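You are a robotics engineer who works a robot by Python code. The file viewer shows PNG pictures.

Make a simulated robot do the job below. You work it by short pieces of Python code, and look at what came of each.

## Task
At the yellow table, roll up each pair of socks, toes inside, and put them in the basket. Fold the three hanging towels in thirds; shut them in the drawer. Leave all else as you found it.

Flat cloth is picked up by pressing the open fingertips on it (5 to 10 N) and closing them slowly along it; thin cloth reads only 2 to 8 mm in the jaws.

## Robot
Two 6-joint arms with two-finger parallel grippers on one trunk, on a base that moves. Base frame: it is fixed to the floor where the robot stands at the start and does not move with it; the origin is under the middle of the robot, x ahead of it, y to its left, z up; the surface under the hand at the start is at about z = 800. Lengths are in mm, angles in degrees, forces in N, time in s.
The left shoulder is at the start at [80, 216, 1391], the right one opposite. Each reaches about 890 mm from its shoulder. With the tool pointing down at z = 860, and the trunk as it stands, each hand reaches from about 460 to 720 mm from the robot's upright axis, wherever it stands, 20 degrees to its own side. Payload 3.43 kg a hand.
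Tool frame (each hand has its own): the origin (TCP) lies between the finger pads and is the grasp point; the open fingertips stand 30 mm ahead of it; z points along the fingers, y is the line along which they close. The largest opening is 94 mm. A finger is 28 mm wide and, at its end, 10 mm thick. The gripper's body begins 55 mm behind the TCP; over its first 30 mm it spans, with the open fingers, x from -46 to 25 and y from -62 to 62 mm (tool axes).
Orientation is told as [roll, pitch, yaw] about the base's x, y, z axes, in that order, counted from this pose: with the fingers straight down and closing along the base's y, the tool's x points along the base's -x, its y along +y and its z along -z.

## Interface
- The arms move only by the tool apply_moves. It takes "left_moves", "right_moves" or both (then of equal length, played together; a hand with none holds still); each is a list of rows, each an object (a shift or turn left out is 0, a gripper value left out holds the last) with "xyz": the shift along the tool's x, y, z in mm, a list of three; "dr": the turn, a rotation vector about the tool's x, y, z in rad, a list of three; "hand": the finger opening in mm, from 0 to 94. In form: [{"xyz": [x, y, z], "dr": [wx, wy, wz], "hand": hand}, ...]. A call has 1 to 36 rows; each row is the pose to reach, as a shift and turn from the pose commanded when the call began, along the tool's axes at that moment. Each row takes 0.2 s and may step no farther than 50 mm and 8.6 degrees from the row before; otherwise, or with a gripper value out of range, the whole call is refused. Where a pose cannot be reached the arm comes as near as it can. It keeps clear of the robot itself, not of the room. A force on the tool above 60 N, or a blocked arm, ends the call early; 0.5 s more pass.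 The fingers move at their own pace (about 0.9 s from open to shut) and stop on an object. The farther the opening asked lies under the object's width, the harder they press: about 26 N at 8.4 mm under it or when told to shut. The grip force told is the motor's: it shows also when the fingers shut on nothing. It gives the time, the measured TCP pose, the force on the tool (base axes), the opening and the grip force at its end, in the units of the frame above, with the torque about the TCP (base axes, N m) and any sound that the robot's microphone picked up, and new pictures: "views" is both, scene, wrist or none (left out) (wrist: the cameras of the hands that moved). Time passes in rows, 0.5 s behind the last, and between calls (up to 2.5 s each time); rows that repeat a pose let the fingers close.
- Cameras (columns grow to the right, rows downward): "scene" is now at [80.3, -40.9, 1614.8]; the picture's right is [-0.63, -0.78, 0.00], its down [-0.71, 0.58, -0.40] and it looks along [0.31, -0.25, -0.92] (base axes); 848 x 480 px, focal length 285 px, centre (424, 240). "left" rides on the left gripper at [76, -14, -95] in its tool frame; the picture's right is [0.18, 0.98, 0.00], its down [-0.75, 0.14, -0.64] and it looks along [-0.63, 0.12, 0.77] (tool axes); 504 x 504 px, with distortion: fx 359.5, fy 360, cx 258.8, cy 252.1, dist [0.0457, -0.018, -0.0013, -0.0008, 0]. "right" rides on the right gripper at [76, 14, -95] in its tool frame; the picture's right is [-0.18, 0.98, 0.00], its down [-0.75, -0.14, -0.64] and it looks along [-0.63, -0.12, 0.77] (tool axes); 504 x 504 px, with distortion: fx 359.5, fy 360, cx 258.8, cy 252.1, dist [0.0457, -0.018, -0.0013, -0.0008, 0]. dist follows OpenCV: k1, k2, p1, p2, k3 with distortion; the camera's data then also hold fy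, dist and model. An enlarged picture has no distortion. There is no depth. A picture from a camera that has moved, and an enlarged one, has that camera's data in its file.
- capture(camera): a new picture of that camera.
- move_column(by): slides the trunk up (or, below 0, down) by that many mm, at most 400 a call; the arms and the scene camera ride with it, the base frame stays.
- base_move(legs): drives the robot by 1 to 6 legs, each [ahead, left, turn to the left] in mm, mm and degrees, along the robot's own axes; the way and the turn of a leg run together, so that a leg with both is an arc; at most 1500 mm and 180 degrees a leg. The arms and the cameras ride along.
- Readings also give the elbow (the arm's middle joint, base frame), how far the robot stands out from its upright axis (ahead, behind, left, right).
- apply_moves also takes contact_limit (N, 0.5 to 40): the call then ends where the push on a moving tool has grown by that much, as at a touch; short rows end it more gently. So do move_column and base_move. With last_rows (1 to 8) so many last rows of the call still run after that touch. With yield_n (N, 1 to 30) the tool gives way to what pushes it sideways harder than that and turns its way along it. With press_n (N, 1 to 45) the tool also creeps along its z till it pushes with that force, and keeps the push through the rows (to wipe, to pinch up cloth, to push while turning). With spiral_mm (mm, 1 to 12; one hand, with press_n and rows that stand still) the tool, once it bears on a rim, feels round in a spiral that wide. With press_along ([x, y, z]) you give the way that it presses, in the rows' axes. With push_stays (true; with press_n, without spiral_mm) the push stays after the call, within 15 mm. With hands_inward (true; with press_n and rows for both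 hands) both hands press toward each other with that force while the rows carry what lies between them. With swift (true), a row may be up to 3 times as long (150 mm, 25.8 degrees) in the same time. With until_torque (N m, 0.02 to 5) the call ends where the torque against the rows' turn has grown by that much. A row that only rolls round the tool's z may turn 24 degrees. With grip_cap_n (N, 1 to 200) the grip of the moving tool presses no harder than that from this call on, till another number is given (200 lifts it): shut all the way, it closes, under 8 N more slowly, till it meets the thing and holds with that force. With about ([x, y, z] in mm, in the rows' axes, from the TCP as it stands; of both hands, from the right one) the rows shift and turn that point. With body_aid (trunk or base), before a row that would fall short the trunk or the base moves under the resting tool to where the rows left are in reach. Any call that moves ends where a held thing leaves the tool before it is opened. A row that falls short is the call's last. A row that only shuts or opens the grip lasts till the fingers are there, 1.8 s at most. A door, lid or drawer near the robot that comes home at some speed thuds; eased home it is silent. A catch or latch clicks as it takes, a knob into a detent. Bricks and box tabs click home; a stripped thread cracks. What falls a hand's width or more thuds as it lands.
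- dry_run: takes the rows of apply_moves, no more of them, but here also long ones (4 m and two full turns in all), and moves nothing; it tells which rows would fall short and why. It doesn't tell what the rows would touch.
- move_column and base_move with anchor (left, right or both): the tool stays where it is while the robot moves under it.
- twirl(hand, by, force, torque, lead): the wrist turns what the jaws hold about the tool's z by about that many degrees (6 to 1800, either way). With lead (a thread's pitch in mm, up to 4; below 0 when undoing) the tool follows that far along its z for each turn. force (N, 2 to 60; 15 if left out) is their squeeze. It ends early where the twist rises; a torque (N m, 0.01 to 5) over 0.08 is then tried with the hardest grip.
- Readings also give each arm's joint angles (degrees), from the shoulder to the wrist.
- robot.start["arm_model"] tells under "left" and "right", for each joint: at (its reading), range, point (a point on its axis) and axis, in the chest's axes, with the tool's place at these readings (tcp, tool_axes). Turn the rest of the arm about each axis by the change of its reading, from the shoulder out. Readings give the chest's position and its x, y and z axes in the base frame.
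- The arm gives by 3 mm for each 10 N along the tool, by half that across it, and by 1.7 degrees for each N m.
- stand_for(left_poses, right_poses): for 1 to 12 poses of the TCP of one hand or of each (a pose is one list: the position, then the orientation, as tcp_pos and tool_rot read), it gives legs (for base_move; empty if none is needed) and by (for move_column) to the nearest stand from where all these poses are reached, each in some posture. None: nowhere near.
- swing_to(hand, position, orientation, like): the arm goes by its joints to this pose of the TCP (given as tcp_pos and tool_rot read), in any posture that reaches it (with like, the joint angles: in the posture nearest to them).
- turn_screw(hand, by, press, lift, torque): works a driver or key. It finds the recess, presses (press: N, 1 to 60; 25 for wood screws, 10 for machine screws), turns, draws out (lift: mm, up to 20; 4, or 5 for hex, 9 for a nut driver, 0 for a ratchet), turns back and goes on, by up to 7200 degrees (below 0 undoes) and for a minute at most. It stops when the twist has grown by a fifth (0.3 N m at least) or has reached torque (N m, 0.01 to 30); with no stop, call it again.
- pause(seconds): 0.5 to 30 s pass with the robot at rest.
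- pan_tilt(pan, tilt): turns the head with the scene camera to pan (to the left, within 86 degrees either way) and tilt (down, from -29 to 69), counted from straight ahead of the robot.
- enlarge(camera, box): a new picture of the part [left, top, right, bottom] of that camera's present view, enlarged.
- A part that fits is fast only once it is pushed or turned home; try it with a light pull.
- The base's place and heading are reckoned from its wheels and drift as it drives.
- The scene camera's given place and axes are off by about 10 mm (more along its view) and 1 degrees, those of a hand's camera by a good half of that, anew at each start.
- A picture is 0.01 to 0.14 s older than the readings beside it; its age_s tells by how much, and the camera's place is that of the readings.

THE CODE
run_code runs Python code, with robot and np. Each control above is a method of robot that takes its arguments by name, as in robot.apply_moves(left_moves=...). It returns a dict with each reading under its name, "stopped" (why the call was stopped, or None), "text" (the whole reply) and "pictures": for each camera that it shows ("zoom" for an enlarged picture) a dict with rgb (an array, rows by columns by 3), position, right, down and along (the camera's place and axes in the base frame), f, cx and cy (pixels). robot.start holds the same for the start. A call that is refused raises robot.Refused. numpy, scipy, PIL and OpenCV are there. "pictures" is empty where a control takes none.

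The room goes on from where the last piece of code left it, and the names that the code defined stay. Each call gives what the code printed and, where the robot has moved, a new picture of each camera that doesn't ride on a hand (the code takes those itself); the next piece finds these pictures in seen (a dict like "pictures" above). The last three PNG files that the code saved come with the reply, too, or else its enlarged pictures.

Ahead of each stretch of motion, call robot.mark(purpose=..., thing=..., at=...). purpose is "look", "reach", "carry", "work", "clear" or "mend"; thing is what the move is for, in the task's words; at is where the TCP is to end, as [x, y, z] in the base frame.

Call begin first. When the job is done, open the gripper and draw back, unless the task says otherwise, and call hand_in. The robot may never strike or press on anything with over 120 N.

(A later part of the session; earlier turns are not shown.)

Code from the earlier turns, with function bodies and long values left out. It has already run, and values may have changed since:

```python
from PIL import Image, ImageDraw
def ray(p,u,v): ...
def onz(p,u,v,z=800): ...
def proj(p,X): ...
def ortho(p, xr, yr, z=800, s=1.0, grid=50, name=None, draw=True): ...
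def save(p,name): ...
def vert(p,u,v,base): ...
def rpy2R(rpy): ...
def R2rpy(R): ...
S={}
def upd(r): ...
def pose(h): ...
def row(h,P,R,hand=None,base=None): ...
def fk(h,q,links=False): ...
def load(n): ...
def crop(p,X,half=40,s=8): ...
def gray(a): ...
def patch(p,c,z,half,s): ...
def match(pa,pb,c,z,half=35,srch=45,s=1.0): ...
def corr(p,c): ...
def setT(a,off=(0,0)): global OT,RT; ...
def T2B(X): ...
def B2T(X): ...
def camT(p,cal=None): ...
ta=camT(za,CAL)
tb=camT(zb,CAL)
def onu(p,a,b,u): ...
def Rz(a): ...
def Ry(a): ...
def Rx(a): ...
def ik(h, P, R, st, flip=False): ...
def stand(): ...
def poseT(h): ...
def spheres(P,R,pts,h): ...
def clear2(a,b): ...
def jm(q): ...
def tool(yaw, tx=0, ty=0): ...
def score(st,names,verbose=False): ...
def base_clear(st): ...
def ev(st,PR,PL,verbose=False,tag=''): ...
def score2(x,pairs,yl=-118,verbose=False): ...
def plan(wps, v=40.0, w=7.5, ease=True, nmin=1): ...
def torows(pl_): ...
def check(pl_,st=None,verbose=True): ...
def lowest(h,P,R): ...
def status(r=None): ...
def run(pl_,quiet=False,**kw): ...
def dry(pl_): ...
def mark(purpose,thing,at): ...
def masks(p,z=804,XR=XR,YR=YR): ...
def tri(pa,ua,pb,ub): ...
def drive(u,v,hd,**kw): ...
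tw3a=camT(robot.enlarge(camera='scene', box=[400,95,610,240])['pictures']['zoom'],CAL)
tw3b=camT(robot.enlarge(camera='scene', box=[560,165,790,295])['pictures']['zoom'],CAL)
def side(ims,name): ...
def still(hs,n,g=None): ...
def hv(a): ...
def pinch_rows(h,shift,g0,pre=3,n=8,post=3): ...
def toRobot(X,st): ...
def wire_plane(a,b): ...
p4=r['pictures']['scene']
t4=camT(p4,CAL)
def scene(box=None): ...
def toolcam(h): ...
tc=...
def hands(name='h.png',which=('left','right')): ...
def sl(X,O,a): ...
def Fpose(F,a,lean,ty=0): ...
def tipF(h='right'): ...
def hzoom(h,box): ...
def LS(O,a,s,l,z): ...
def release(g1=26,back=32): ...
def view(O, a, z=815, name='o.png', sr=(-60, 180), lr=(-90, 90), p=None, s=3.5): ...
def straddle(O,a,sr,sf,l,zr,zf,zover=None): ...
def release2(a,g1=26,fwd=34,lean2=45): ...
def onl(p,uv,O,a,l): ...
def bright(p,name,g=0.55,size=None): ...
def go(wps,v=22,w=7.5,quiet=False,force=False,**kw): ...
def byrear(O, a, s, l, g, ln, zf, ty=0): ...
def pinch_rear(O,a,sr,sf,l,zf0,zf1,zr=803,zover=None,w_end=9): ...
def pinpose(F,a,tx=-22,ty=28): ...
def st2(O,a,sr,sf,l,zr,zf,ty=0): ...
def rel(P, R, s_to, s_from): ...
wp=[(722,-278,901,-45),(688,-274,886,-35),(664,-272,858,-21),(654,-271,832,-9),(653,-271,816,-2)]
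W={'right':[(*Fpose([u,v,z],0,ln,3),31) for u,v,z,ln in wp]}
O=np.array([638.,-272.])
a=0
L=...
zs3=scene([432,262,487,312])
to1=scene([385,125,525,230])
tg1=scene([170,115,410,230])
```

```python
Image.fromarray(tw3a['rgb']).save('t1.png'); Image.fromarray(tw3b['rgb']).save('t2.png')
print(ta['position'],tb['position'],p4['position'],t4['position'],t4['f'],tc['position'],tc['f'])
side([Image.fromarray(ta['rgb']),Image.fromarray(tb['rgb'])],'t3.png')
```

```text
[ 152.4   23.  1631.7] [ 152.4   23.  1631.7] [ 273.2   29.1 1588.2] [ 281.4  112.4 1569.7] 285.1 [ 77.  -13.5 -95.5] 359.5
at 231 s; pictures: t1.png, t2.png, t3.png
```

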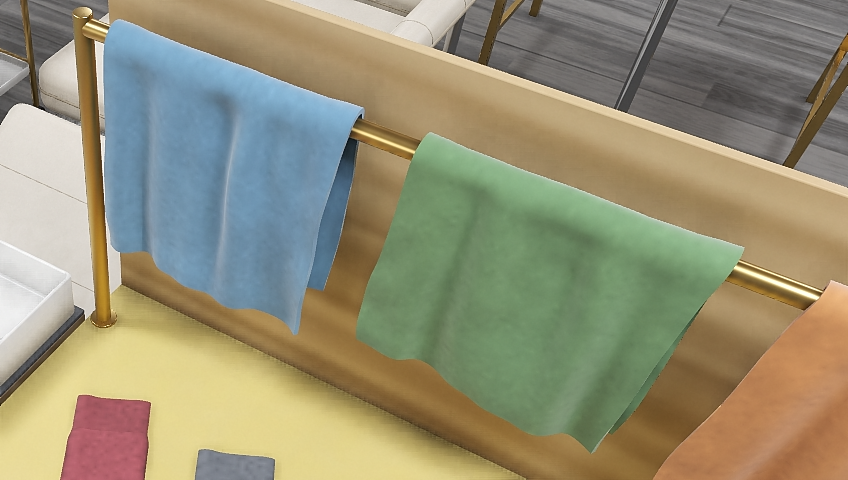

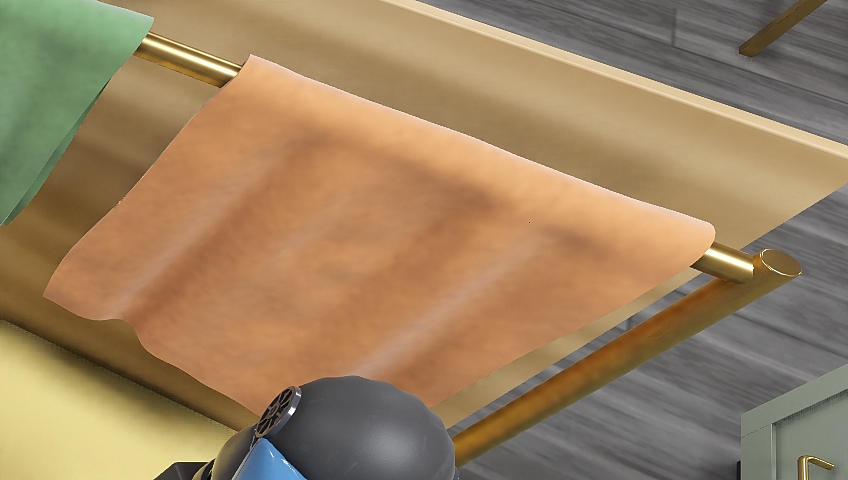

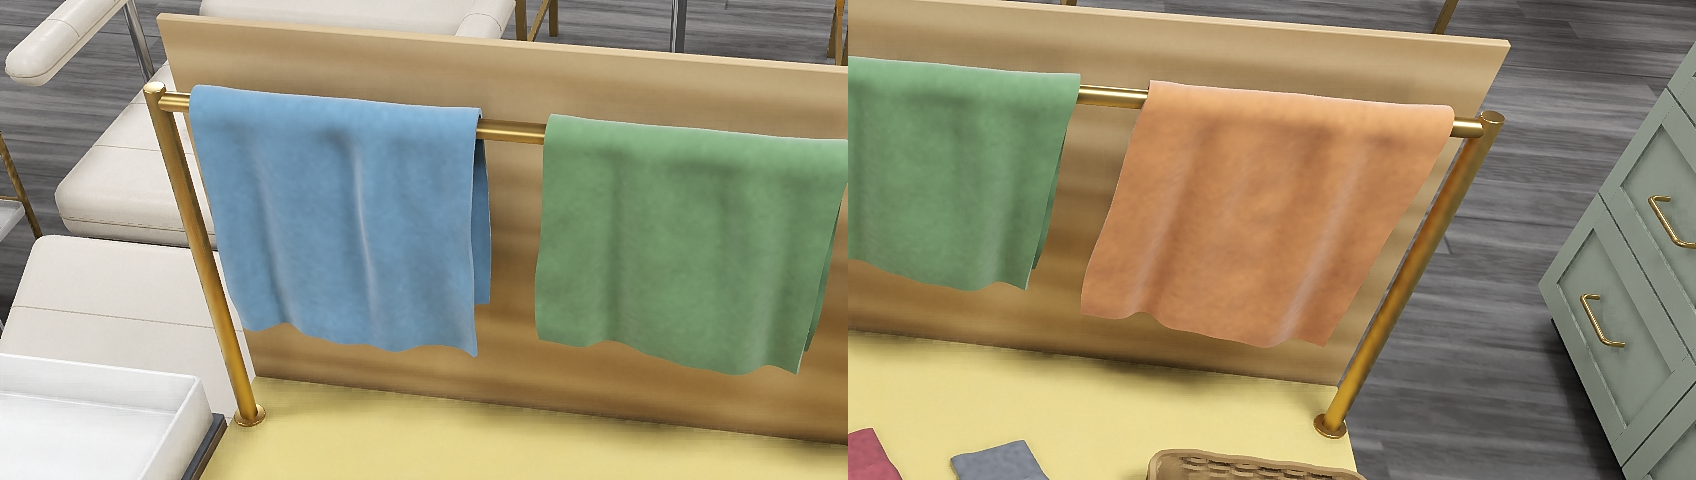

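```python
SG={'left':1,'right':-1}
def tR(h,psi,th=0,phi=0):
    # psi: 0 = fingers into the table, 90 = inward; th: turn about v (−90: cloth's top toward robot); phi: fingers pitched down at the rail
    s=SG[h]; z=np.array([np.cos(np.radians(psi)),-s*np.sin(np.radians(psi)),0]); x=np.array([0,0,1.]); y=np.cross(z,x)
    R=np.stack([x,y,z],1); c,sn=np.cos(np.radians(phi)),np.sin(np.radians(phi))
    R=np.stack([x*c+z*sn,y,z*c-x*sn],1)
    return Ry(th)@R
def tP(h,F,psi,th=0,phi=0):
    R=tR(h,psi,th,phi); return np.array(F,float)-30*R[:,2],R
def both(u,v,z,hw,psi,th=0,phi=0,g=0):
    return {h:(*tP(h,[u,v+SG[h]*hw,z],psi,th,phi),g) for h in SG}
def cat(L): return {h:[k[h] for k in L] for h in L[0]}
def show(L,st):
    for k in L:
        o=[]
        for h in k:
            q,pts,slk=ik(h,*k[h][:2],st); o.append('%s q%s sl %d el %d low %d'%(h[0],q.round(0),slk,pts[1][2]-55,lowest(h,*k[h][:2])))
        print(' | '.join(o))
st=stand()
show([both(835,-212,1100,160,45),both(893,-212,1100,88,45),both(800,-212,1220,88,65),both(720,-212,1280,88,75)],st)
print()
for st in[(180,60,0,1320),(150,60,0,1300)]:
  for u0 in(610,410):
    show([both(u0,60,1095,88,72),both(u0+160,60,945,88,80),both(u0+120,60,925,88,95,-25),both(u0+60,60,880,88,112,-55),both(u0+25,60,822,88,128,-85)],st); print()
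```

```text
l q[  7.  18.  82.  83. -53. 102.] sl 120 el 1029 low 1054 | r q[ 20.  20.  78.  86. -65.  99.] sl 109 el 1035 low 1054
l q[ -2.  27.  67.  86. -44.  96.] sl 75 el 1058 low 1054 | r q[ 11.  27.  68.  87. -55.  95.] sl 77 el 1057 low 1054
l q[  3.  26.  91.  80. -72. 118.] sl 151 el 1055 low 1174 | r q[ 16.  27.  89.  86. -81. 116.] sl 145 el 1058 low 1174
l q[  5.  25. 105.  85. -84. 130.] sl 209 el 1050 low 1234 | r q[ 20.  26. 102.  92. -93. 129.] sl 198 el 1055 low 1234

l q[ 19.  -5. 127.  91. -91. 122.] sl 313 el 900 low 1049 | r q[ 19.  -5. 127.  91. -91. 122.] sl 313 el 900 low 1049
l q[ 12.  21.  66.  90. -92.  88.] sl 74 el 940 low 899 | r q[ 12.  21.  66.  90. -92.  88.] sl 74 el 940 low 899
l q[  12.   26.   57.   86. -106.   57.] sl 51 el 954 low 860 | r q[  12.   26.   57.   86. -106.   57.] sl 51 el 954 low 860
l q[  11.   19.   71.   71. -113.   29.] sl 87 el 934 low 832 | r q[  11.   19.   71.   71. -113.   29.] sl 87 el 934 low 832
l q[   8.    6.   92.   53. -104.    4.] sl 155 el 908 low 821 | r q[   8.    6.   92.   53. -104.    4.] sl 155 el 908 low 821

l q[  51.  -36.  149.  104. -120.  117.] sl 427 el 950 low 1049 | r q[  51.  -36.  149.  104. -120.  117.] sl 427 el 950 low 1049
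l q[  21.  -11.  105.   91. -101.   95.] sl 210 el 902 low 899 | r q[  21.  -11.  105.   91. -101.   95.] sl 210 el 902 low 899
l q[  20.   -8.  100.   89. -115.   67.] sl 189 el 901 low 860 | r q[  20.   -8.  100.   89. -115.   67.] sl 189 el 901 low 860
l q[  19.  -13.  108.   72. -122.   32.] sl 224 el 903 low 832 | r q[  19.  -13.  108.   72. -122.   32.] sl 224 el 903 low 832
l q[  17.  -26.  120.   51. -109.   -3.] sl 279 el 922 low 821 | r q[  17.  -26.  120.   51. -109.   -3.] sl 279 el 922 low 821

l q[ 17.   1. 125.  90. -89. 126.] sl 302 el 883 low 1049 | r q[ 17.   1. 125.  90. -89. 126.] sl 302 el 883 low 1049
l q[ 12.  26.  62.  90. -92.  88.] sl 62 el 936 low 899 | r q[ 12.  26.  62.  90. -92.  88.] sl 62 el 936 low 899
l q[  12.   31.   52.   86. -106.   57.] sl 39 el 953 low 860 | r q[  12.   31.   52.   86. -106.   57.] sl 39 el 953 low 860
l q[  10.   24.   67.   71. -113.   30.] sl 75 el 928 low 832 | r q[  10.   24.   67.   71. -113.   30.] sl 75 el 928 low 832
l q[   8.   10.   89.   53. -105.    7.] sl 146 el 895 low 821 | r q[   8.   10.   89.   53. -105.    7.] sl 146 el 895 low 821

l q[  42.  -30.  150.  102. -110.  122.] sl 433 el 912 low 1049 | r q[  42.  -30.  150.  102. -110.  122.] sl 433 el 912 low 1049
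l q[ 19.  -6. 105.  91. -99.  98.] sl 208 el 880 low 899 | r q[ 19.  -6. 105.  91. -99.  98.] sl 208 el 880 low 899
l q[  18.   -3.   99.   90. -113.   71.] sl 186 el 881 low 860 | r q[  18.   -3.   99.   90. -113.   71.] sl 186 el 881 low 860
l q[  17.   -8.  108.   75. -122.   37.] sl 221 el 881 low 832 | r q[  17.   -8.  108.   75. -122.   37.] sl 221 el 881 low 832
l q[  15.  -21.  121.   53. -111.    3.] sl 281 el 893 low 821 | r q[  15.  -21.  121.   53. -111.    3.] sl 281 el 893 low 821
at 231 s; pictures: none, as the robot has not moved
```

```python
PHI=15
mark('carry','red socks into the basket',[525,-270,845])
Rm1=tool(55,8,14); Rm2=tool(10,35,30)
wr=[(np.array([700,-365,985.]),Rm1,70),(np.array([740,-390,1050.]),Rm2,45),(*tP('right',[815,-385,1115],45,0,PHI),32)]
wl=[(*Fpose([570,-120,972],-90,-10,9),31),(*Fpose([532,-285,960],-90,-18,6),31),(*Fpose([528,-318,897],-90,-20,4),31)]
W={'left':wl,'right':wr}
pl_=plan(W,v=30,w=8.2); check(pl_); dry(pl_)
for k in wr: print(ik('right',k[0],k[1],stand())[0].round(0))
```

```text
left rows 29 joint margins [ 62.  70.  28. 153.   3. 125.] slack 168 elbow low 1004 body low 953
right rows 29 joint margins [84. 85. 51. 97.  4. 53.] slack 136 elbow low 1034 body low 988
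arm-arm 95
dry: right hand would fall short: row 24 (row 24: joint 5 at its end (1 is at the shoulder); short by 4.0 mm and 280.0 degrees; another posture of the arm reaches the last pose; with body_aid the robot looks for a place from which the rows are in reach)
[   6.   22.   90.   17. -111.  -53.]
[ 17.  19.  97.  42. -96.  -4.]
[ 22.  20.  92.  66. -74. 119.]
at 231 s; pictures: scene
```

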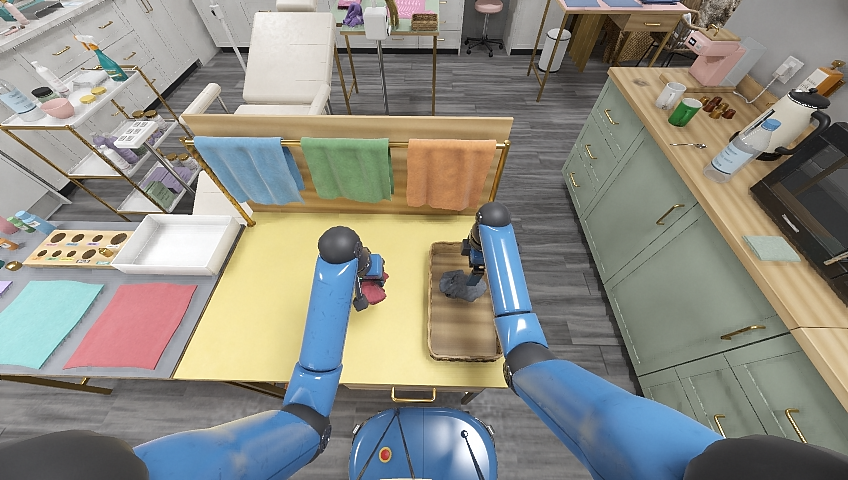

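```python
def torows(pl_):
    kw={}
    for h,L in pl_.items():
        b=poseT(h); rows=[row(h,P,R,np.clip(g,0,94),b) for P,R,g in L]; prev=np.zeros(3)
        for r_ in rows:
            d=np.array(r_['dr'],float); n=np.linalg.norm(d)
            if n>1e-6:
                alt=d*(n-2*np.pi)/n
                if np.linalg.norm(alt-prev)<np.linalg.norm(d-prev): d=alt
            r_['dr']=[float(x) for x in d]; prev=d
        kw[h+'_moves']=rows
    return kw
print([round(float(np.degrees(np.linalg.norm(r_['dr'])))) for r_ in torows(pl_)['right_moves']]); dry(pl_)
```

```text
[5, 13, 21, 29, 37, 45, 53, 61, 69, 77, 85, 93, 100, 107, 114, 122, 129, 136, 143, 151, 158, 165, 173, 180, 188, 195, 203, 210, 214]
dry: every row is in reach
at 231 s; pictures: scene
```

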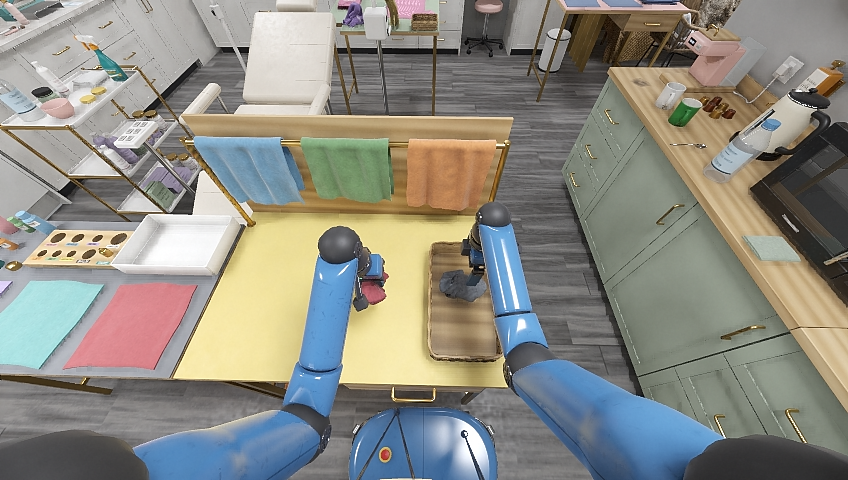

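```python
run(pl_); H=hands(); zs3=scene([420,245,510,365]); bright(zs3,'z2.png',g=0.7)
```

```text
l T [ 526.4 -307.7  924.9] z [0.07, -0.34, -0.94] F [1.0, 0.0, 1.8] w 31.2 gf 1.8 q [-45.  10.  95.  11. -88.  46.]
r T [ 793.5 -404.5 1123.7] z [0.68, 0.68, -0.26] F [-2.6, 0.5, 2.7] w 33.7 gf 0.0 q [ 22.  20.  93.  66. -74. 119.]
t 236.7 stand [ 133.7 -166.7    1.2 1418.9]
  > left joints allow a turn about the tool's z of: [210.0, -120.0]
  > right joints allow a turn about the tool's z of: [50.0, -290.0]
at 237 s; pictures: scene, h.png, z2.png
```

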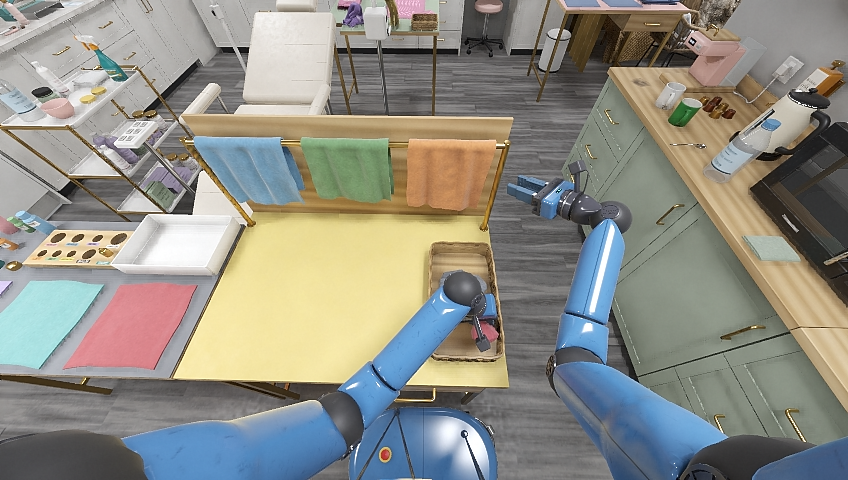

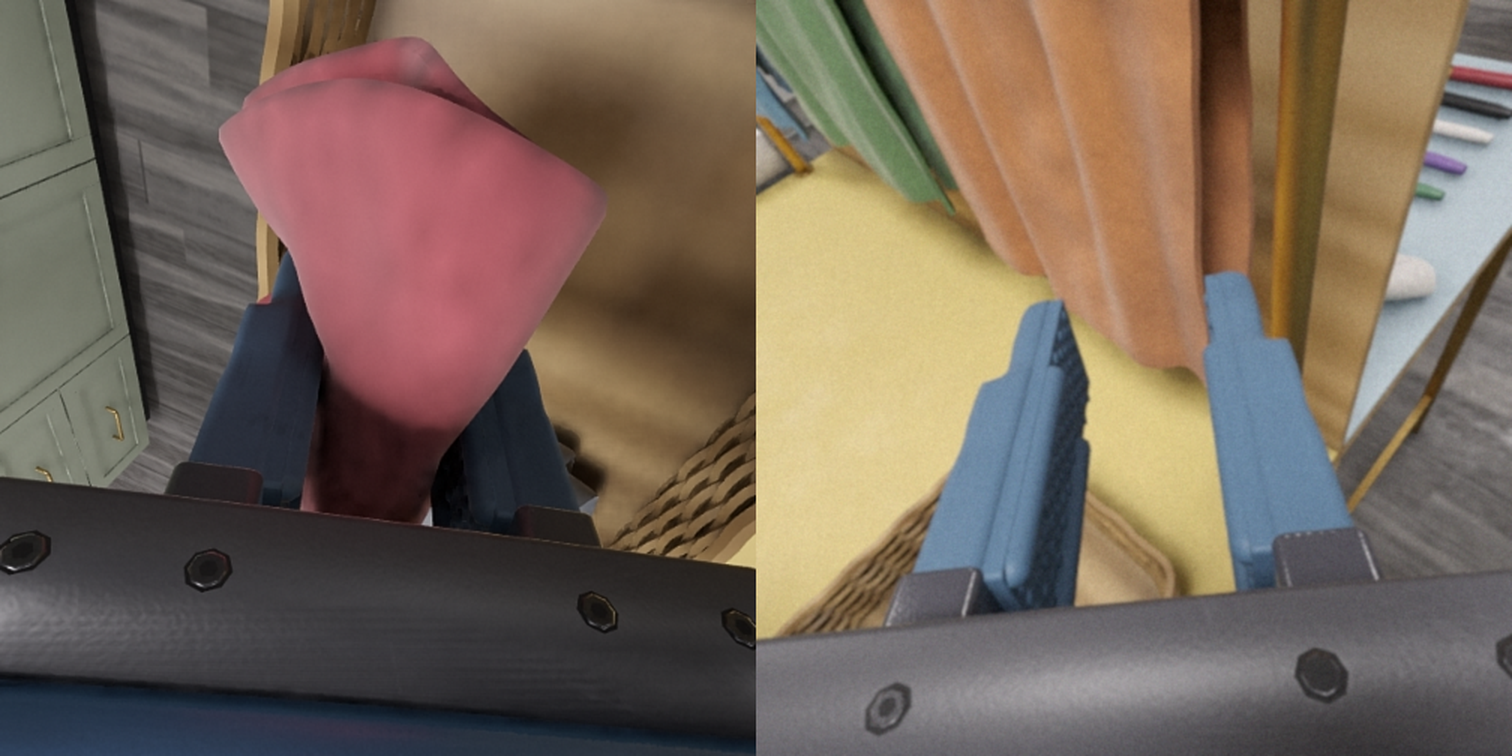

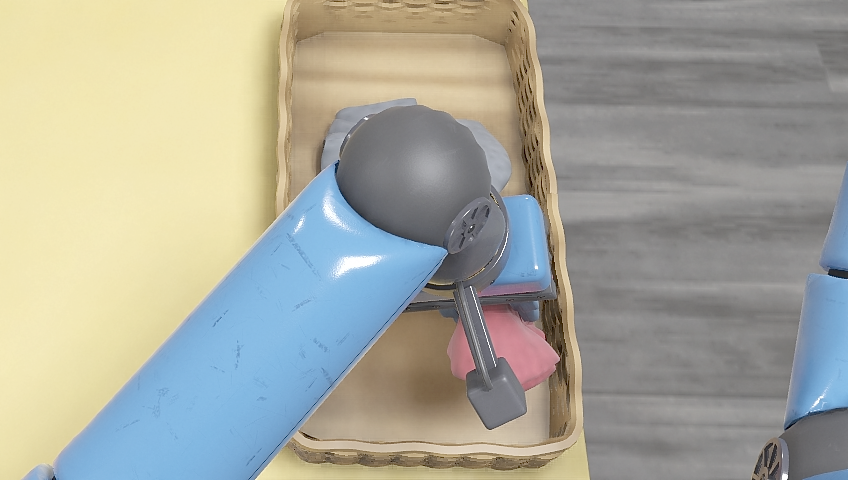

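```python
wp=[(-312,880,-19),(-286,862,-14),(-266,838,-7),(-258,816,-2)]
go({'left':[(*Fpose([528,v,z],-90,ln,3),31) for v,z,ln in wp]},v=18)
H=hands(which=('left',)); zs3=scene([420,265,510,365]); bright(zs3,'z2.png',g=0.7)
```

```text
l T [ 526.1 -257.1  846. ] z [0.05, -0.04, -1.0] F [0.8, 0.1, 3.2] w 31.4 gf 1.9 q [-46.  12.  81.  -0. -89.  44.]
r T [ 793.4 -404.7 1123.5] z [0.68, 0.68, -0.26] F [-2.6, 0.5, 2.5] w 33.7 gf 0.0 q [ 22.  20.  93.  66. -74. 119.]
t 238.5 stand [ 133.6 -166.9    1.2 1418.9]
  > left joints allow a turn about the tool's z of: [210.0, -120.0]
at 239 s; pictures: scene, h.png, z2.png
```

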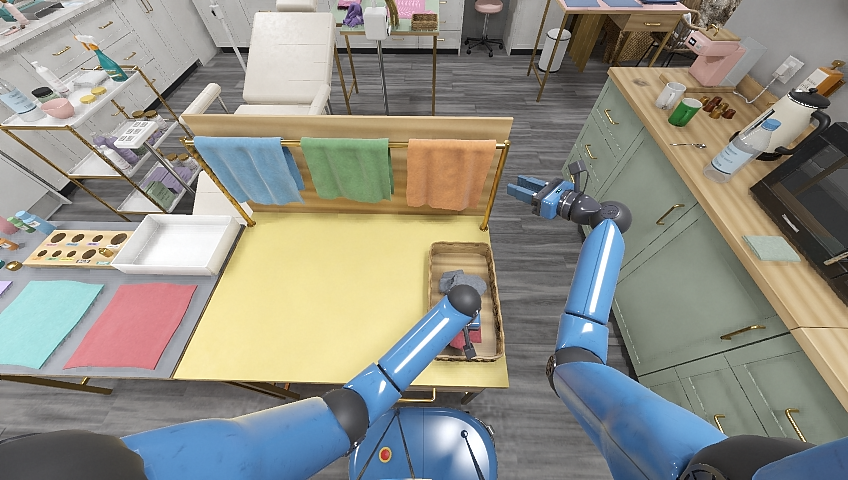

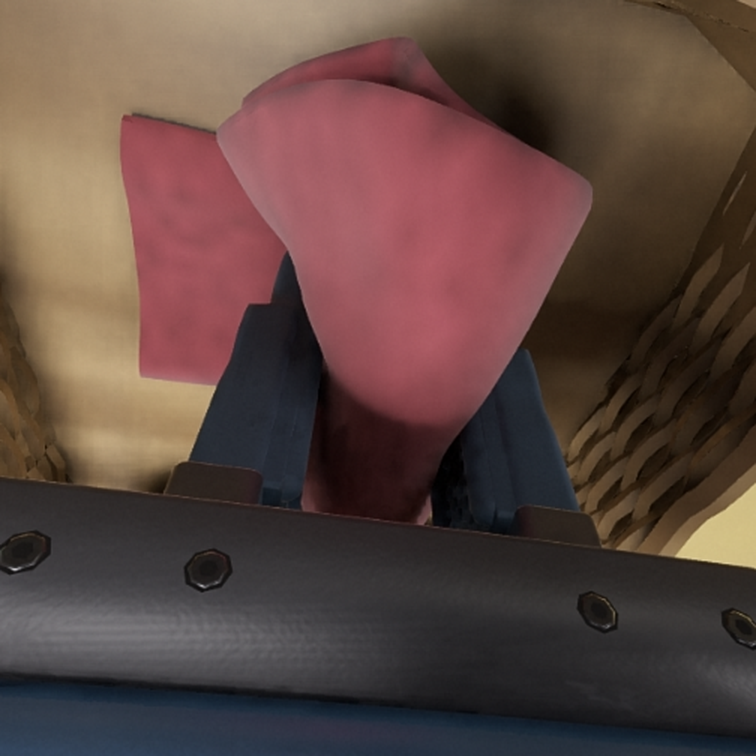

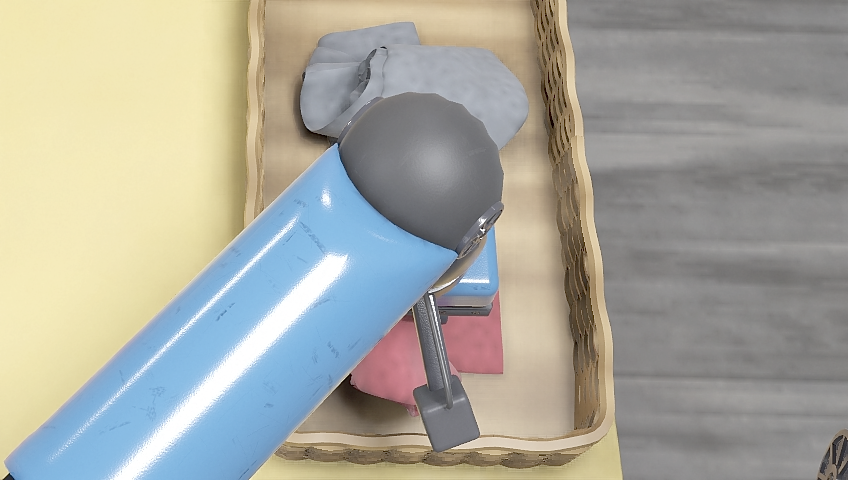

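```python
O=np.array([528.,-243.]); a=-90
mark('clear','red socks',[530,-270,930])
L=[byrear(O,a,s,0,g,ln,zf,3) for s,g,ln,zf in((3,31,5,814),(8,31,12,813),(14,31,19,813),(20,31,26,813),(25,31,33,813),(26,41,31,813),(25,54,24,813),(22,68,17,814),(16,82,11,815),(8,94,6,817),(4,94,4,818))]
for P,R,g in L: 
    tip=P+30*R[:,2]-R[:,1]*(g/2+10); print((tip-R[:,2]*50-R[:,1]*12).round(0),end=' ')
check({'left':L}); run({'left':L},quiet=True)
go({'left':[(*Fpose([528,-292,862],-90,2,3),94),(*Fpose([532,-280,905],-90,-4,6),94)]},v=22)
H=hands(which=('left',)); zs3=scene([420,265,510,365]); bright(zs3,'z2.png',g=0.7)
```

```text
[ 525. -303.  863.] [ 525. -313.  859.] [ 525. -323.  856.] [ 525. -333.  853.] [ 525. -340.  848.] [ 525. -349.  850.] [ 525. -358.  854.] [ 525. -366.  858.] [ 525. -371.  862.] [ 525. -372.  865.] [ 525. -366.  867.] left rows 11 joint margins [ 50.  82.  24. 144.  16. 114.] slack 4 elbow low 1025 body low 863
arm-arm 26
l T [ 528.4 -277.   934.9] z [0.11, -0.07, -0.99] F [0.5, 0.9, 2.2] w 93.9 gf 0.2 q [ -48.   13.   95.   -2. -101.   46.]
r T [ 793.3 -404.5 1123.5] z [0.68, 0.68, -0.26] F [-2.3, -0.3, 2.8] w 33.7 gf 0.0 q [ 22.  20.  93.  66. -74. 119.]
t 242.2 stand [ 133.6 -166.6    1.2 1418.9]
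  > left joints allow a turn about the tool's z of: [210.0, -120.0]
at 242 s; pictures: scene, h.png, z2.png
```

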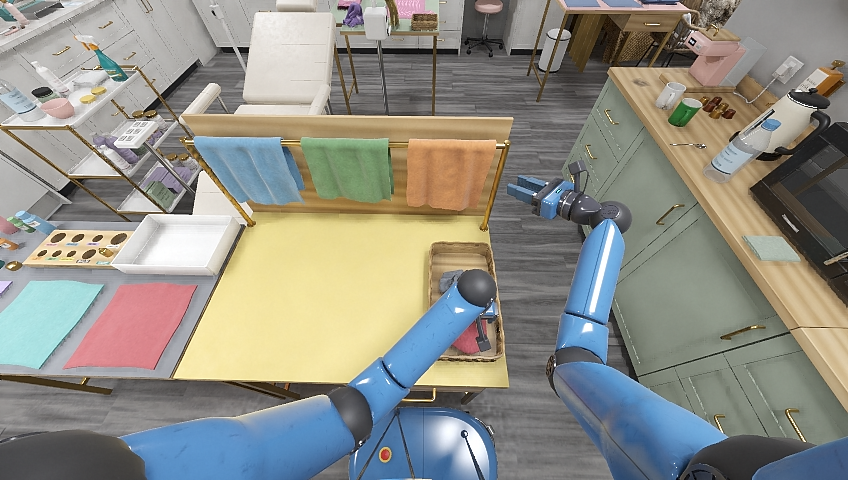

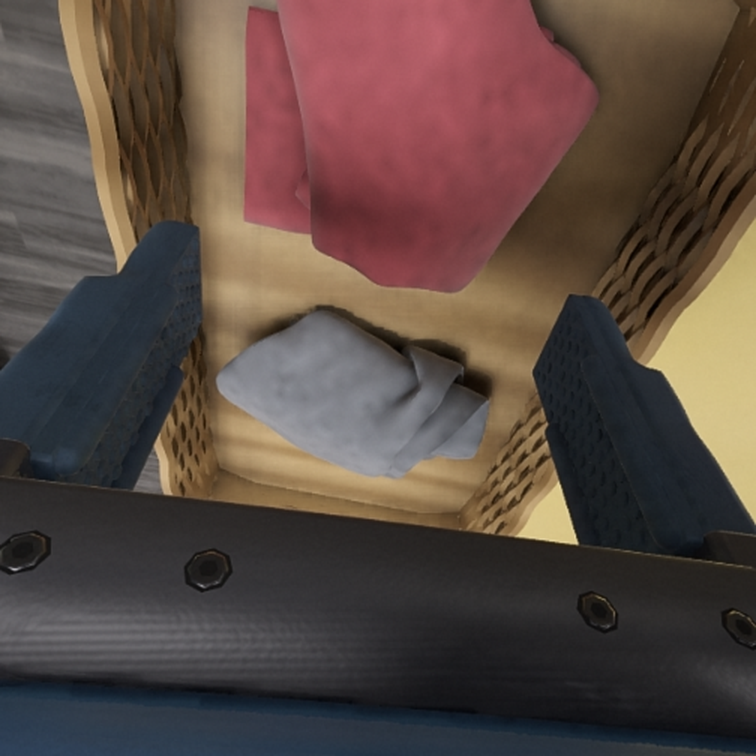

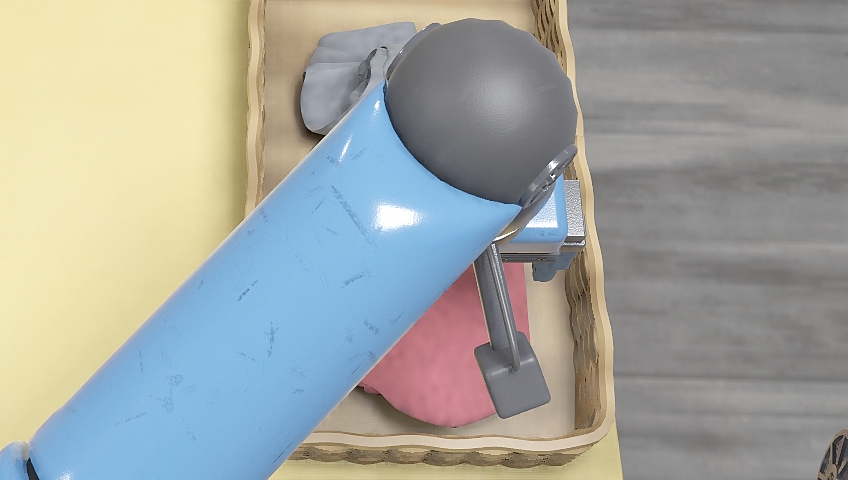

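```python
mark('reach','orange towel',[872,-95,1100])
wl=[(np.array([600,-200,1010.]),tool(-5,-22,22),70),(*tP('left',[812,-35,1115],45,0,PHI),32)]
pl_=plan({'left':wl},v=36,w=8.2); check(pl_); dry(pl_)
go({'left':wl},v=36,w=8.2)
H=hands(); zs3=scene([420,255,510,365]); bright(zs3,'z2.png',g=0.7)
to1=scene([385,125,525,230]); Image.fromarray(to1['rgb']).save('t1.png')
```

```text
left rows 22 joint margins [ 62.  72.  33. 103.  15.  47.] slack 170 elbow low 1006 body low 990
arm-arm 113
dry: every row is in reach
l T [ 791.8  -15.5 1122.4] z [0.68, -0.68, -0.26] F [-0.6, 0.6, 3.8] w 32.1 gf 0.0 q [  8.  17.  96.  60. -66. 125.]
r T [ 793.4 -404.6 1123.4] z [0.68, 0.68, -0.26] F [-2.6, -0.4, 2.9] w 33.7 gf 0.1 q [ 22.  20.  93.  66. -74. 119.]
t 247.0 stand [ 133.7 -166.8    1.2 1418.9]
  > left joints allow a turn about the tool's z of: [290.0, -40.0]
at 247 s; pictures: scene, h.png, z2.png, t1.png
```

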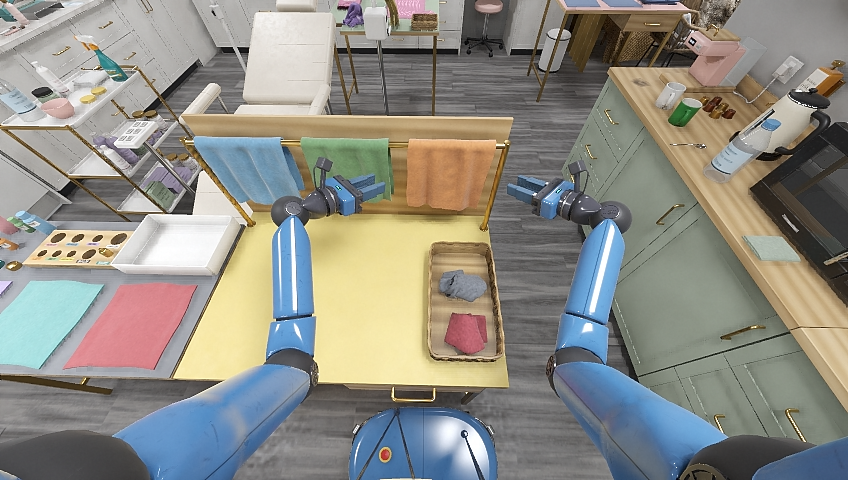

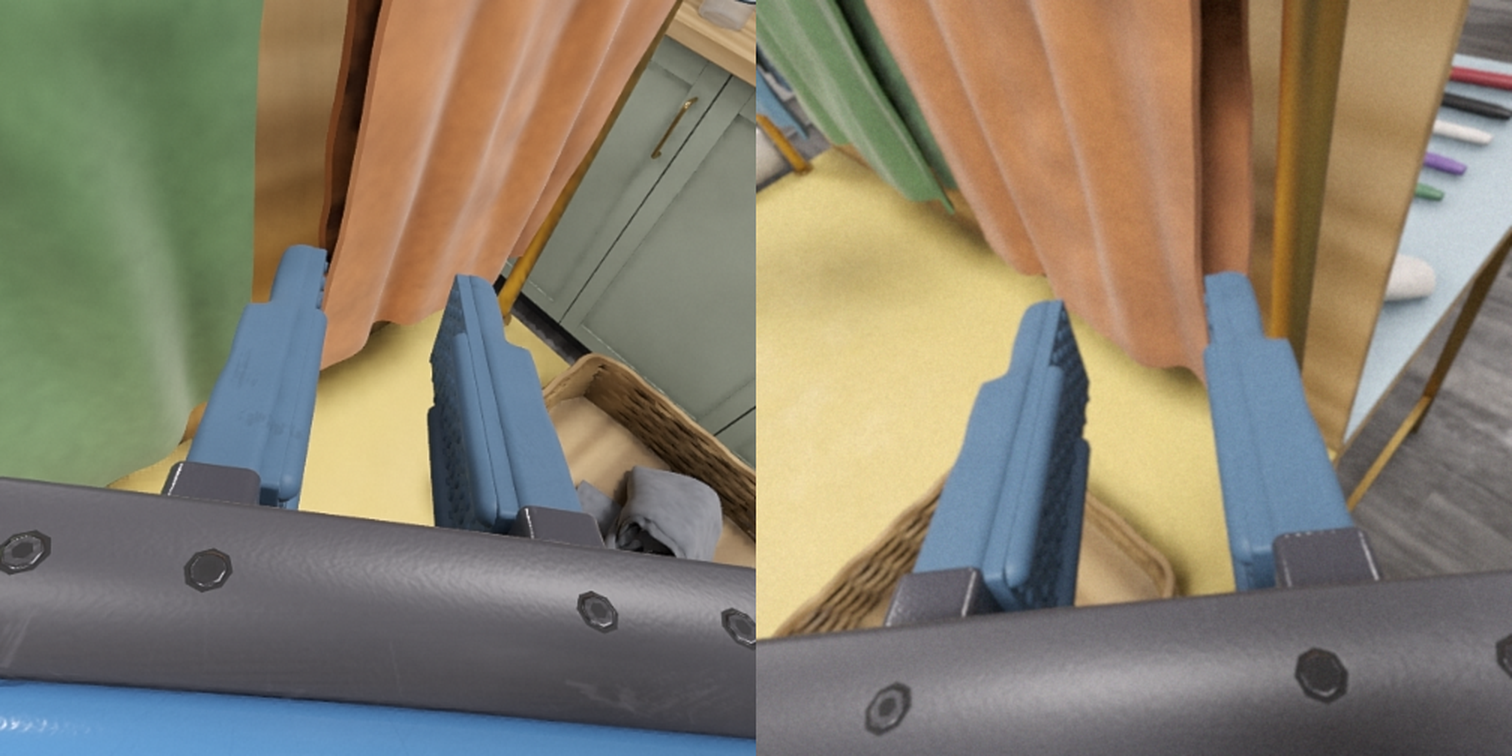

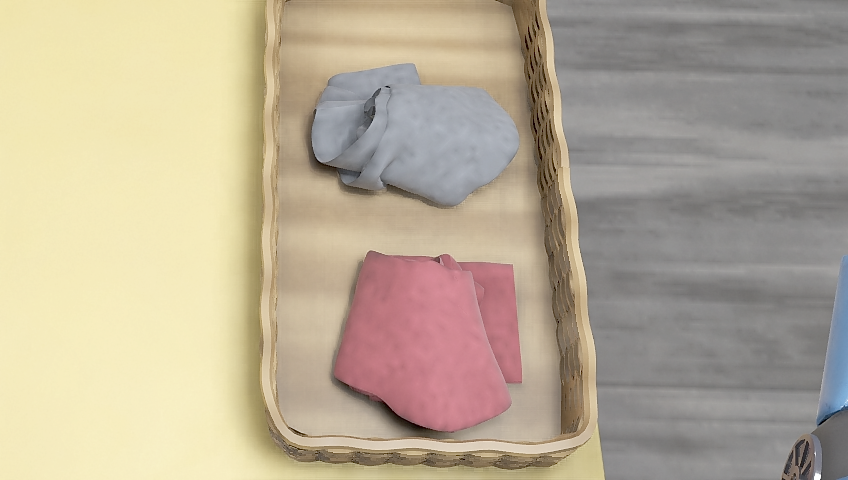

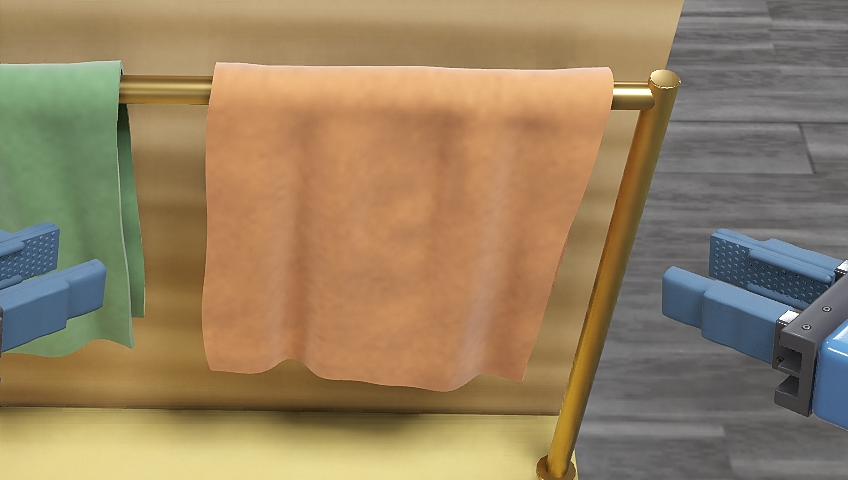

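```python
def tricurve(pa,A,pb,B,umin=820,umax=970):
    B=np.array(B,float); out=[]
    for a_ in A:
        o,d=ray(pa,*a_); us=np.linspace(umin,umax,601); X=o+np.outer((us-o[0])/d[0],d); uv=proj(pb,X)
        best=np.full(len(us),1e9)
        for p0_,p1_ in zip(B[:-1],B[1:]):
            e=p1_-p0_; t=np.clip((uv-p0_)@e/(e@e),0,1); best=np.minimum(best,np.linalg.norm(uv-p0_-np.outer(t,e),axis=1))
        i=best.argmin(); out.append(np.r_[X[i].round(0),best[i].round(1)])
    return np.array(out)
def hp(L,right=False): return [((x-(756 if right else 0))/1.5,y/1.5) for x,y in L]
print('L front',tricurve(to1,[(209,112),(206,150),(207,200),(207,250),(202,310),(211,370)],H['left'],hp([(381,0),(369,70),(359,130),(342,220),(328,290),(319,370)])))
print('R front',tricurve(to1,[(608,115),(597,160),(578,210),(559,275),(540,330),(523,380)],H['right'],hp([(1196,0),(1196,100),(1199,200),(1203,275),(1208,385)],True)))
for h,L,r_ in(('left',[(349,0),(343,80),(332,150),(322,220)],False),('right',[(1248,0),(1250,100),(1252,200),(1248,270)],True)):
    v_={'left':-96,'right':-328}[h]
    for uv in hp(L,r_):
        o,d=ray(H[h],*uv); print(h,'back edge',(o+d*(v_-o[1])/d[1]).round(0))
print('rail',tri(to1,(665,79),tb,(1491-848,118)),onz(to1,555,468,803))
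print(H['left']['position'],H['right']['position'])
zl=hzoom('left',[170,0,370,260]); zr=hzoom('right',[200,0,400,270])
side([Image.fromarray(zl['rgb']),Image.fromarray(zr['rgb'])],'z.png')
```

```text
L front [[ 910.  -109.  1142.    17.8]
 [ 900.  -107.  1121.     0.1]
 [ 900.  -106.  1083.     0.1]
 [ 900.  -104.  1040.     0.1]
 [ 896.   -98.   989.     0.1]
 [ 898.  -101.   926.     0. ]]
R front [[ 900.  -341.  1153.    12.4]
 [ 894.  -339.  1125.     0.2]
 [ 894.  -336.  1086.     0. ]
 [ 893.  -333.  1032.     0. ]
 [ 893.  -330.   980.     0.1]
 [ 892.  -326.   929.     7.3]]
left back edge [ 904.  -96. 1139.]
left back edge [ 903.  -96. 1113.]
left back edge [ 904.  -96. 1084.]
left back edge [ 905.  -96. 1046.]
right back edge [ 939. -328. 1132.]
right back edge [ 939. -328. 1096.]
right back edge [ 939. -328. 1047.]
right back edge [ 935. -328. 1004.]
rail (array([ 930.1, -375.9, 1157.7]), np.float64(3.2820562093311456)) [ 909. -372.  803.]
[ 752.5   44.  1220.2] [ 756.6 -463.6 1218.5]
at 247 s; pictures: z.png
```

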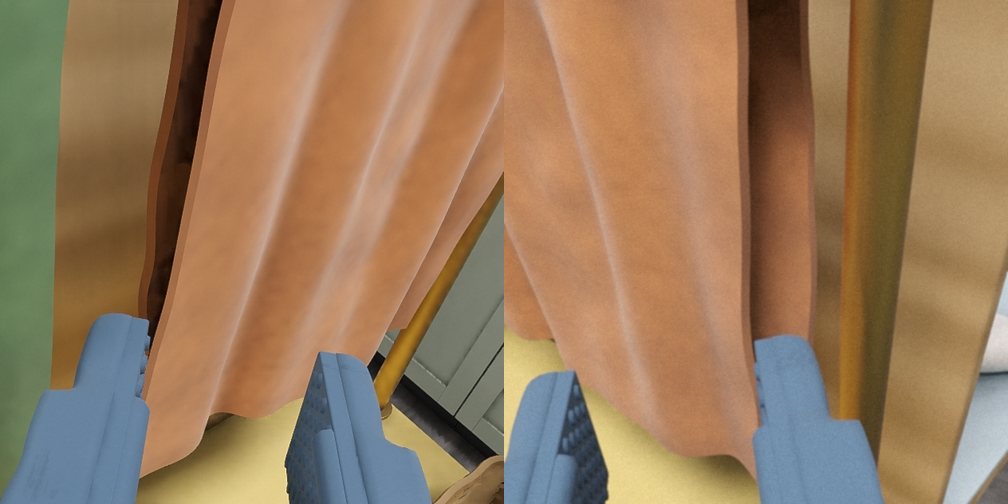

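```python
zl2=hzoom('left',[300,120,400,230]); bright(zl2,'z.png',g=0.8,size=(1008,1008))
o,d=ray(zl,404,330)
for v_ in(-320,-328,-336): print((o+d*(v_-o[1])/d[1]).round(0))
zr2=hzoom('right',[0,20,160,180]); bright(zr2,'z2.png',g=0.8,size=(1008,1008))
print('green front corner',tri(to1,(133,347),H['right'],((953-756)/1.5,212/1.5)))
for uv in[(665,79),(555,468)]:
    o,d=ray(to1,*uv); print('post',[(o+d*(u_-o[0])/d[0]).round(0) for u_ in(905,909,913)])
print(tricurve(to1,[(650,150),(630,220),(600,330)],H['right'],hp([(1315,0),(1303,150),(1288,330)],True)))
print('rail',[onu(to1,x,y,911).round(0) for x,y in((165,75),(165,104),(632,83),(632,109),(400,66))])
```

```text
[ 895. -320.  920.]
[ 898. -328.  913.]
[ 901. -336.  907.]
green front corner (array([896.3, -47.2, 954.8]), np.float64(7.054441070738139))
post [array([ 905., -369., 1174.]), array([ 909., -370., 1171.]), array([ 913., -372., 1168.])]
post [array([ 905., -371.,  808.]), array([ 909., -372.,  803.]), array([ 913., -373.,  798.])]
[[ 908.  -373.  1122.     0.1]
 [ 907.  -373.  1068.     0.1]
 [ 902.  -373.   971.    35.3]]
rail [array([ 911.,  -84., 1166.]), array([ 911.,  -83., 1146.]), array([ 911., -353., 1167.]), array([ 911., -357., 1149.]), array([ 911., -219., 1175.])]
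at 247 s; pictures: z.png, z2.png
```

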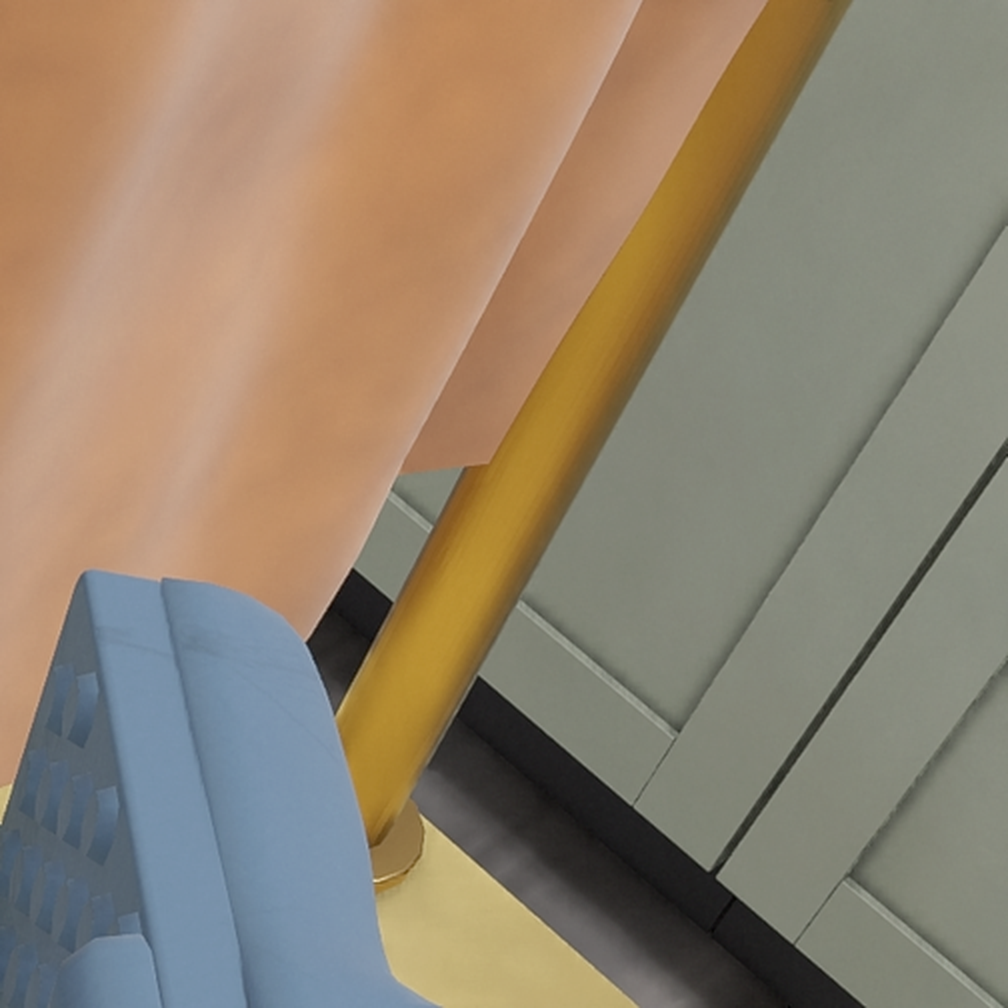

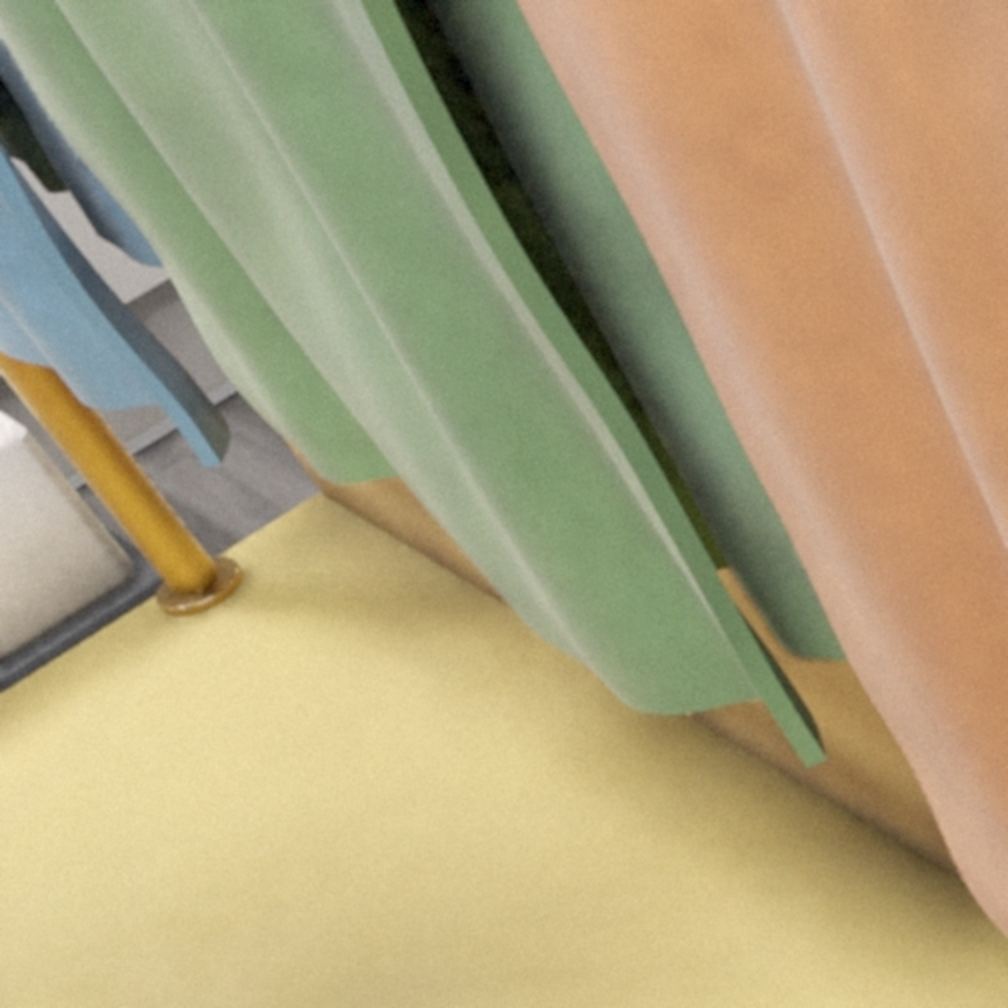

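```python
print('orange FR',tri(to1,(523,380),zl,(404,330)))
print('green FR',tri(to1,(133,347),zr2,(815/2,760/2)), tri(tg1,(783,340),zr2,(815/2,760/2)))
print('green BR',[onu(to1,145,317,u_).round(0) for u_ in(915,925,935)], 'back hem by hand cam',[onu(zr2,820/2,657/2,u_).round(0) for u_ in(915,925,935)])
print('blue FR',tri(tg1,(476,351),zr2,(212/2,462/2)), 'BR',tri(tg1,(478,299),zr2,(160/2,265/2)),[onu(tg1,478,299,u_).round(0) for u_ in(915,925,935)])
print('post base L',tri(tg1,(287,421),zr2,(200/2,587/2)),'R',tri(to1,(555,468),zl2,(385/2,850/2)))
print('orange FL',tri(to1,(211,370),H['left'],(322/1.5,368/1.5)))
```

```text
orange FR (array([ 899.5, -327.4,  916.3]), np.float64(5.143742411925746))
green FR (array([895.5, -47.3, 955. ]), np.float64(6.1931387420962105)) (array([895.3, -48.1, 955.6]), np.float64(5.986946435649204))
green BR [array([915., -55., 961.]), array([925., -53., 950.]), array([935., -52., 939.])] back hem by hand cam [array([915., -30., 964.]), array([925.,  -3., 948.]), array([935.,  25., 932.])]
blue FR (array([885. , 234.2, 945.6]), np.float64(9.750648235288017)) BR (array([900.9, 219.2, 994.9]), np.float64(6.872009686327837)) [array([915., 229., 975.]), array([925., 235., 965.]), array([935., 242., 955.])]
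post base L (array([899.8, 480.4, 816.3]), np.float64(15.123128473766482)) R (array([ 898.6, -367.9,  809.3]), np.float64(9.752402188111793))
orange FL (array([ 895.4, -101.9,  928.5]), np.float64(0.8474364687054394))
at 247 s; pictures: none, as the robot has not moved
```

```python
def edgepose(h,E,c,d,g,psi=45,zt=None):
    s=SG[h]; f=np.array([np.cos(np.radians(psi)),-s*np.sin(np.radians(psi)),0]); n=np.array([np.sin(np.radians(psi)),s*np.cos(np.radians(psi)),0])
    F=np.array(E,float)+n*(c-g/2)+f*d
    return (*tP(h,F,psi,0,PHI),g)
E={'left':[900,-104,1040],'right':[893.5,-333,1040]}
W={h:[edgepose(h,E[h],{'left':4,'right':6}[h],-16,24)] for h in E}
check(plan(W)); show([{h:edgepose(h,E[h],5,18,24) for h in E}],stand())
go(W,v=28); H=hands()
def aim(H,name='z.png'):
    out=[]
    for h in('left','right'):
        z=hzoom(h,[160,60,370,270] if h=='left' else [160,70,370,280]); H[h+'_z']=z; im=Image.fromarray(z['rgb']).resize((756,756),Image.LANCZOS); d=ImageDraw.Draw(im)
        P,R=poseT(h); g=S[h+'_gripper_width']
        for sy in(1,-1):
            for dd,col in((30,(255,255,0)),(46,(255,0,0)),(62,(0,255,255))):
                pts=[P+R[:,2]*dd+R[:,1]*sy*g/2+R[:,0]*x for x in(-14,14)]; uv=proj(z,np.array(pts))*1.5; d.line([tuple(x) for x in uv],fill=col,width=1)
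        out.append(im)
    side(out,name)
aim(H)
```

```text
left rows 4 joint margins [100.  84.  55.  98.  52.  49.] slack 79 elbow low 1031 body low 1017
right rows 4 joint margins [87. 86. 58. 94. 43. 56.] slack 79 elbow low 1037 body low 1017
arm-arm 230
l q[ -2.  31.  60.  67. -46. 107.] sl 58 el 1073 low 1017 | r q[ 12.  30.  63.  70. -58. 103.] sl 64 el 1068 low 1017
l T [ 862.8  -77.5 1047.7] z [0.68, -0.68, -0.27] F [0.2, 2.0, 3.7] w 25.1 gf 0.0 q [  0.  26.  68.  65. -50. 110.]
r T [ 857.5 -359.9 1047.5] z [0.68, 0.69, -0.26] F [-1.5, -0.4, 3.6] w 25.1 gf 0.1 q [ 15.  26.  68.  70. -61. 104.]
t 248.6 stand [ 133.8 -166.8    1.2 1418.9]
  > left joints allow a turn about the tool's z of: [280.0, -60.0]
  > right joints allow a turn about the tool's z of: [60.0, -270.0]
at 249 s; pictures: scene, h.png, z.png
```

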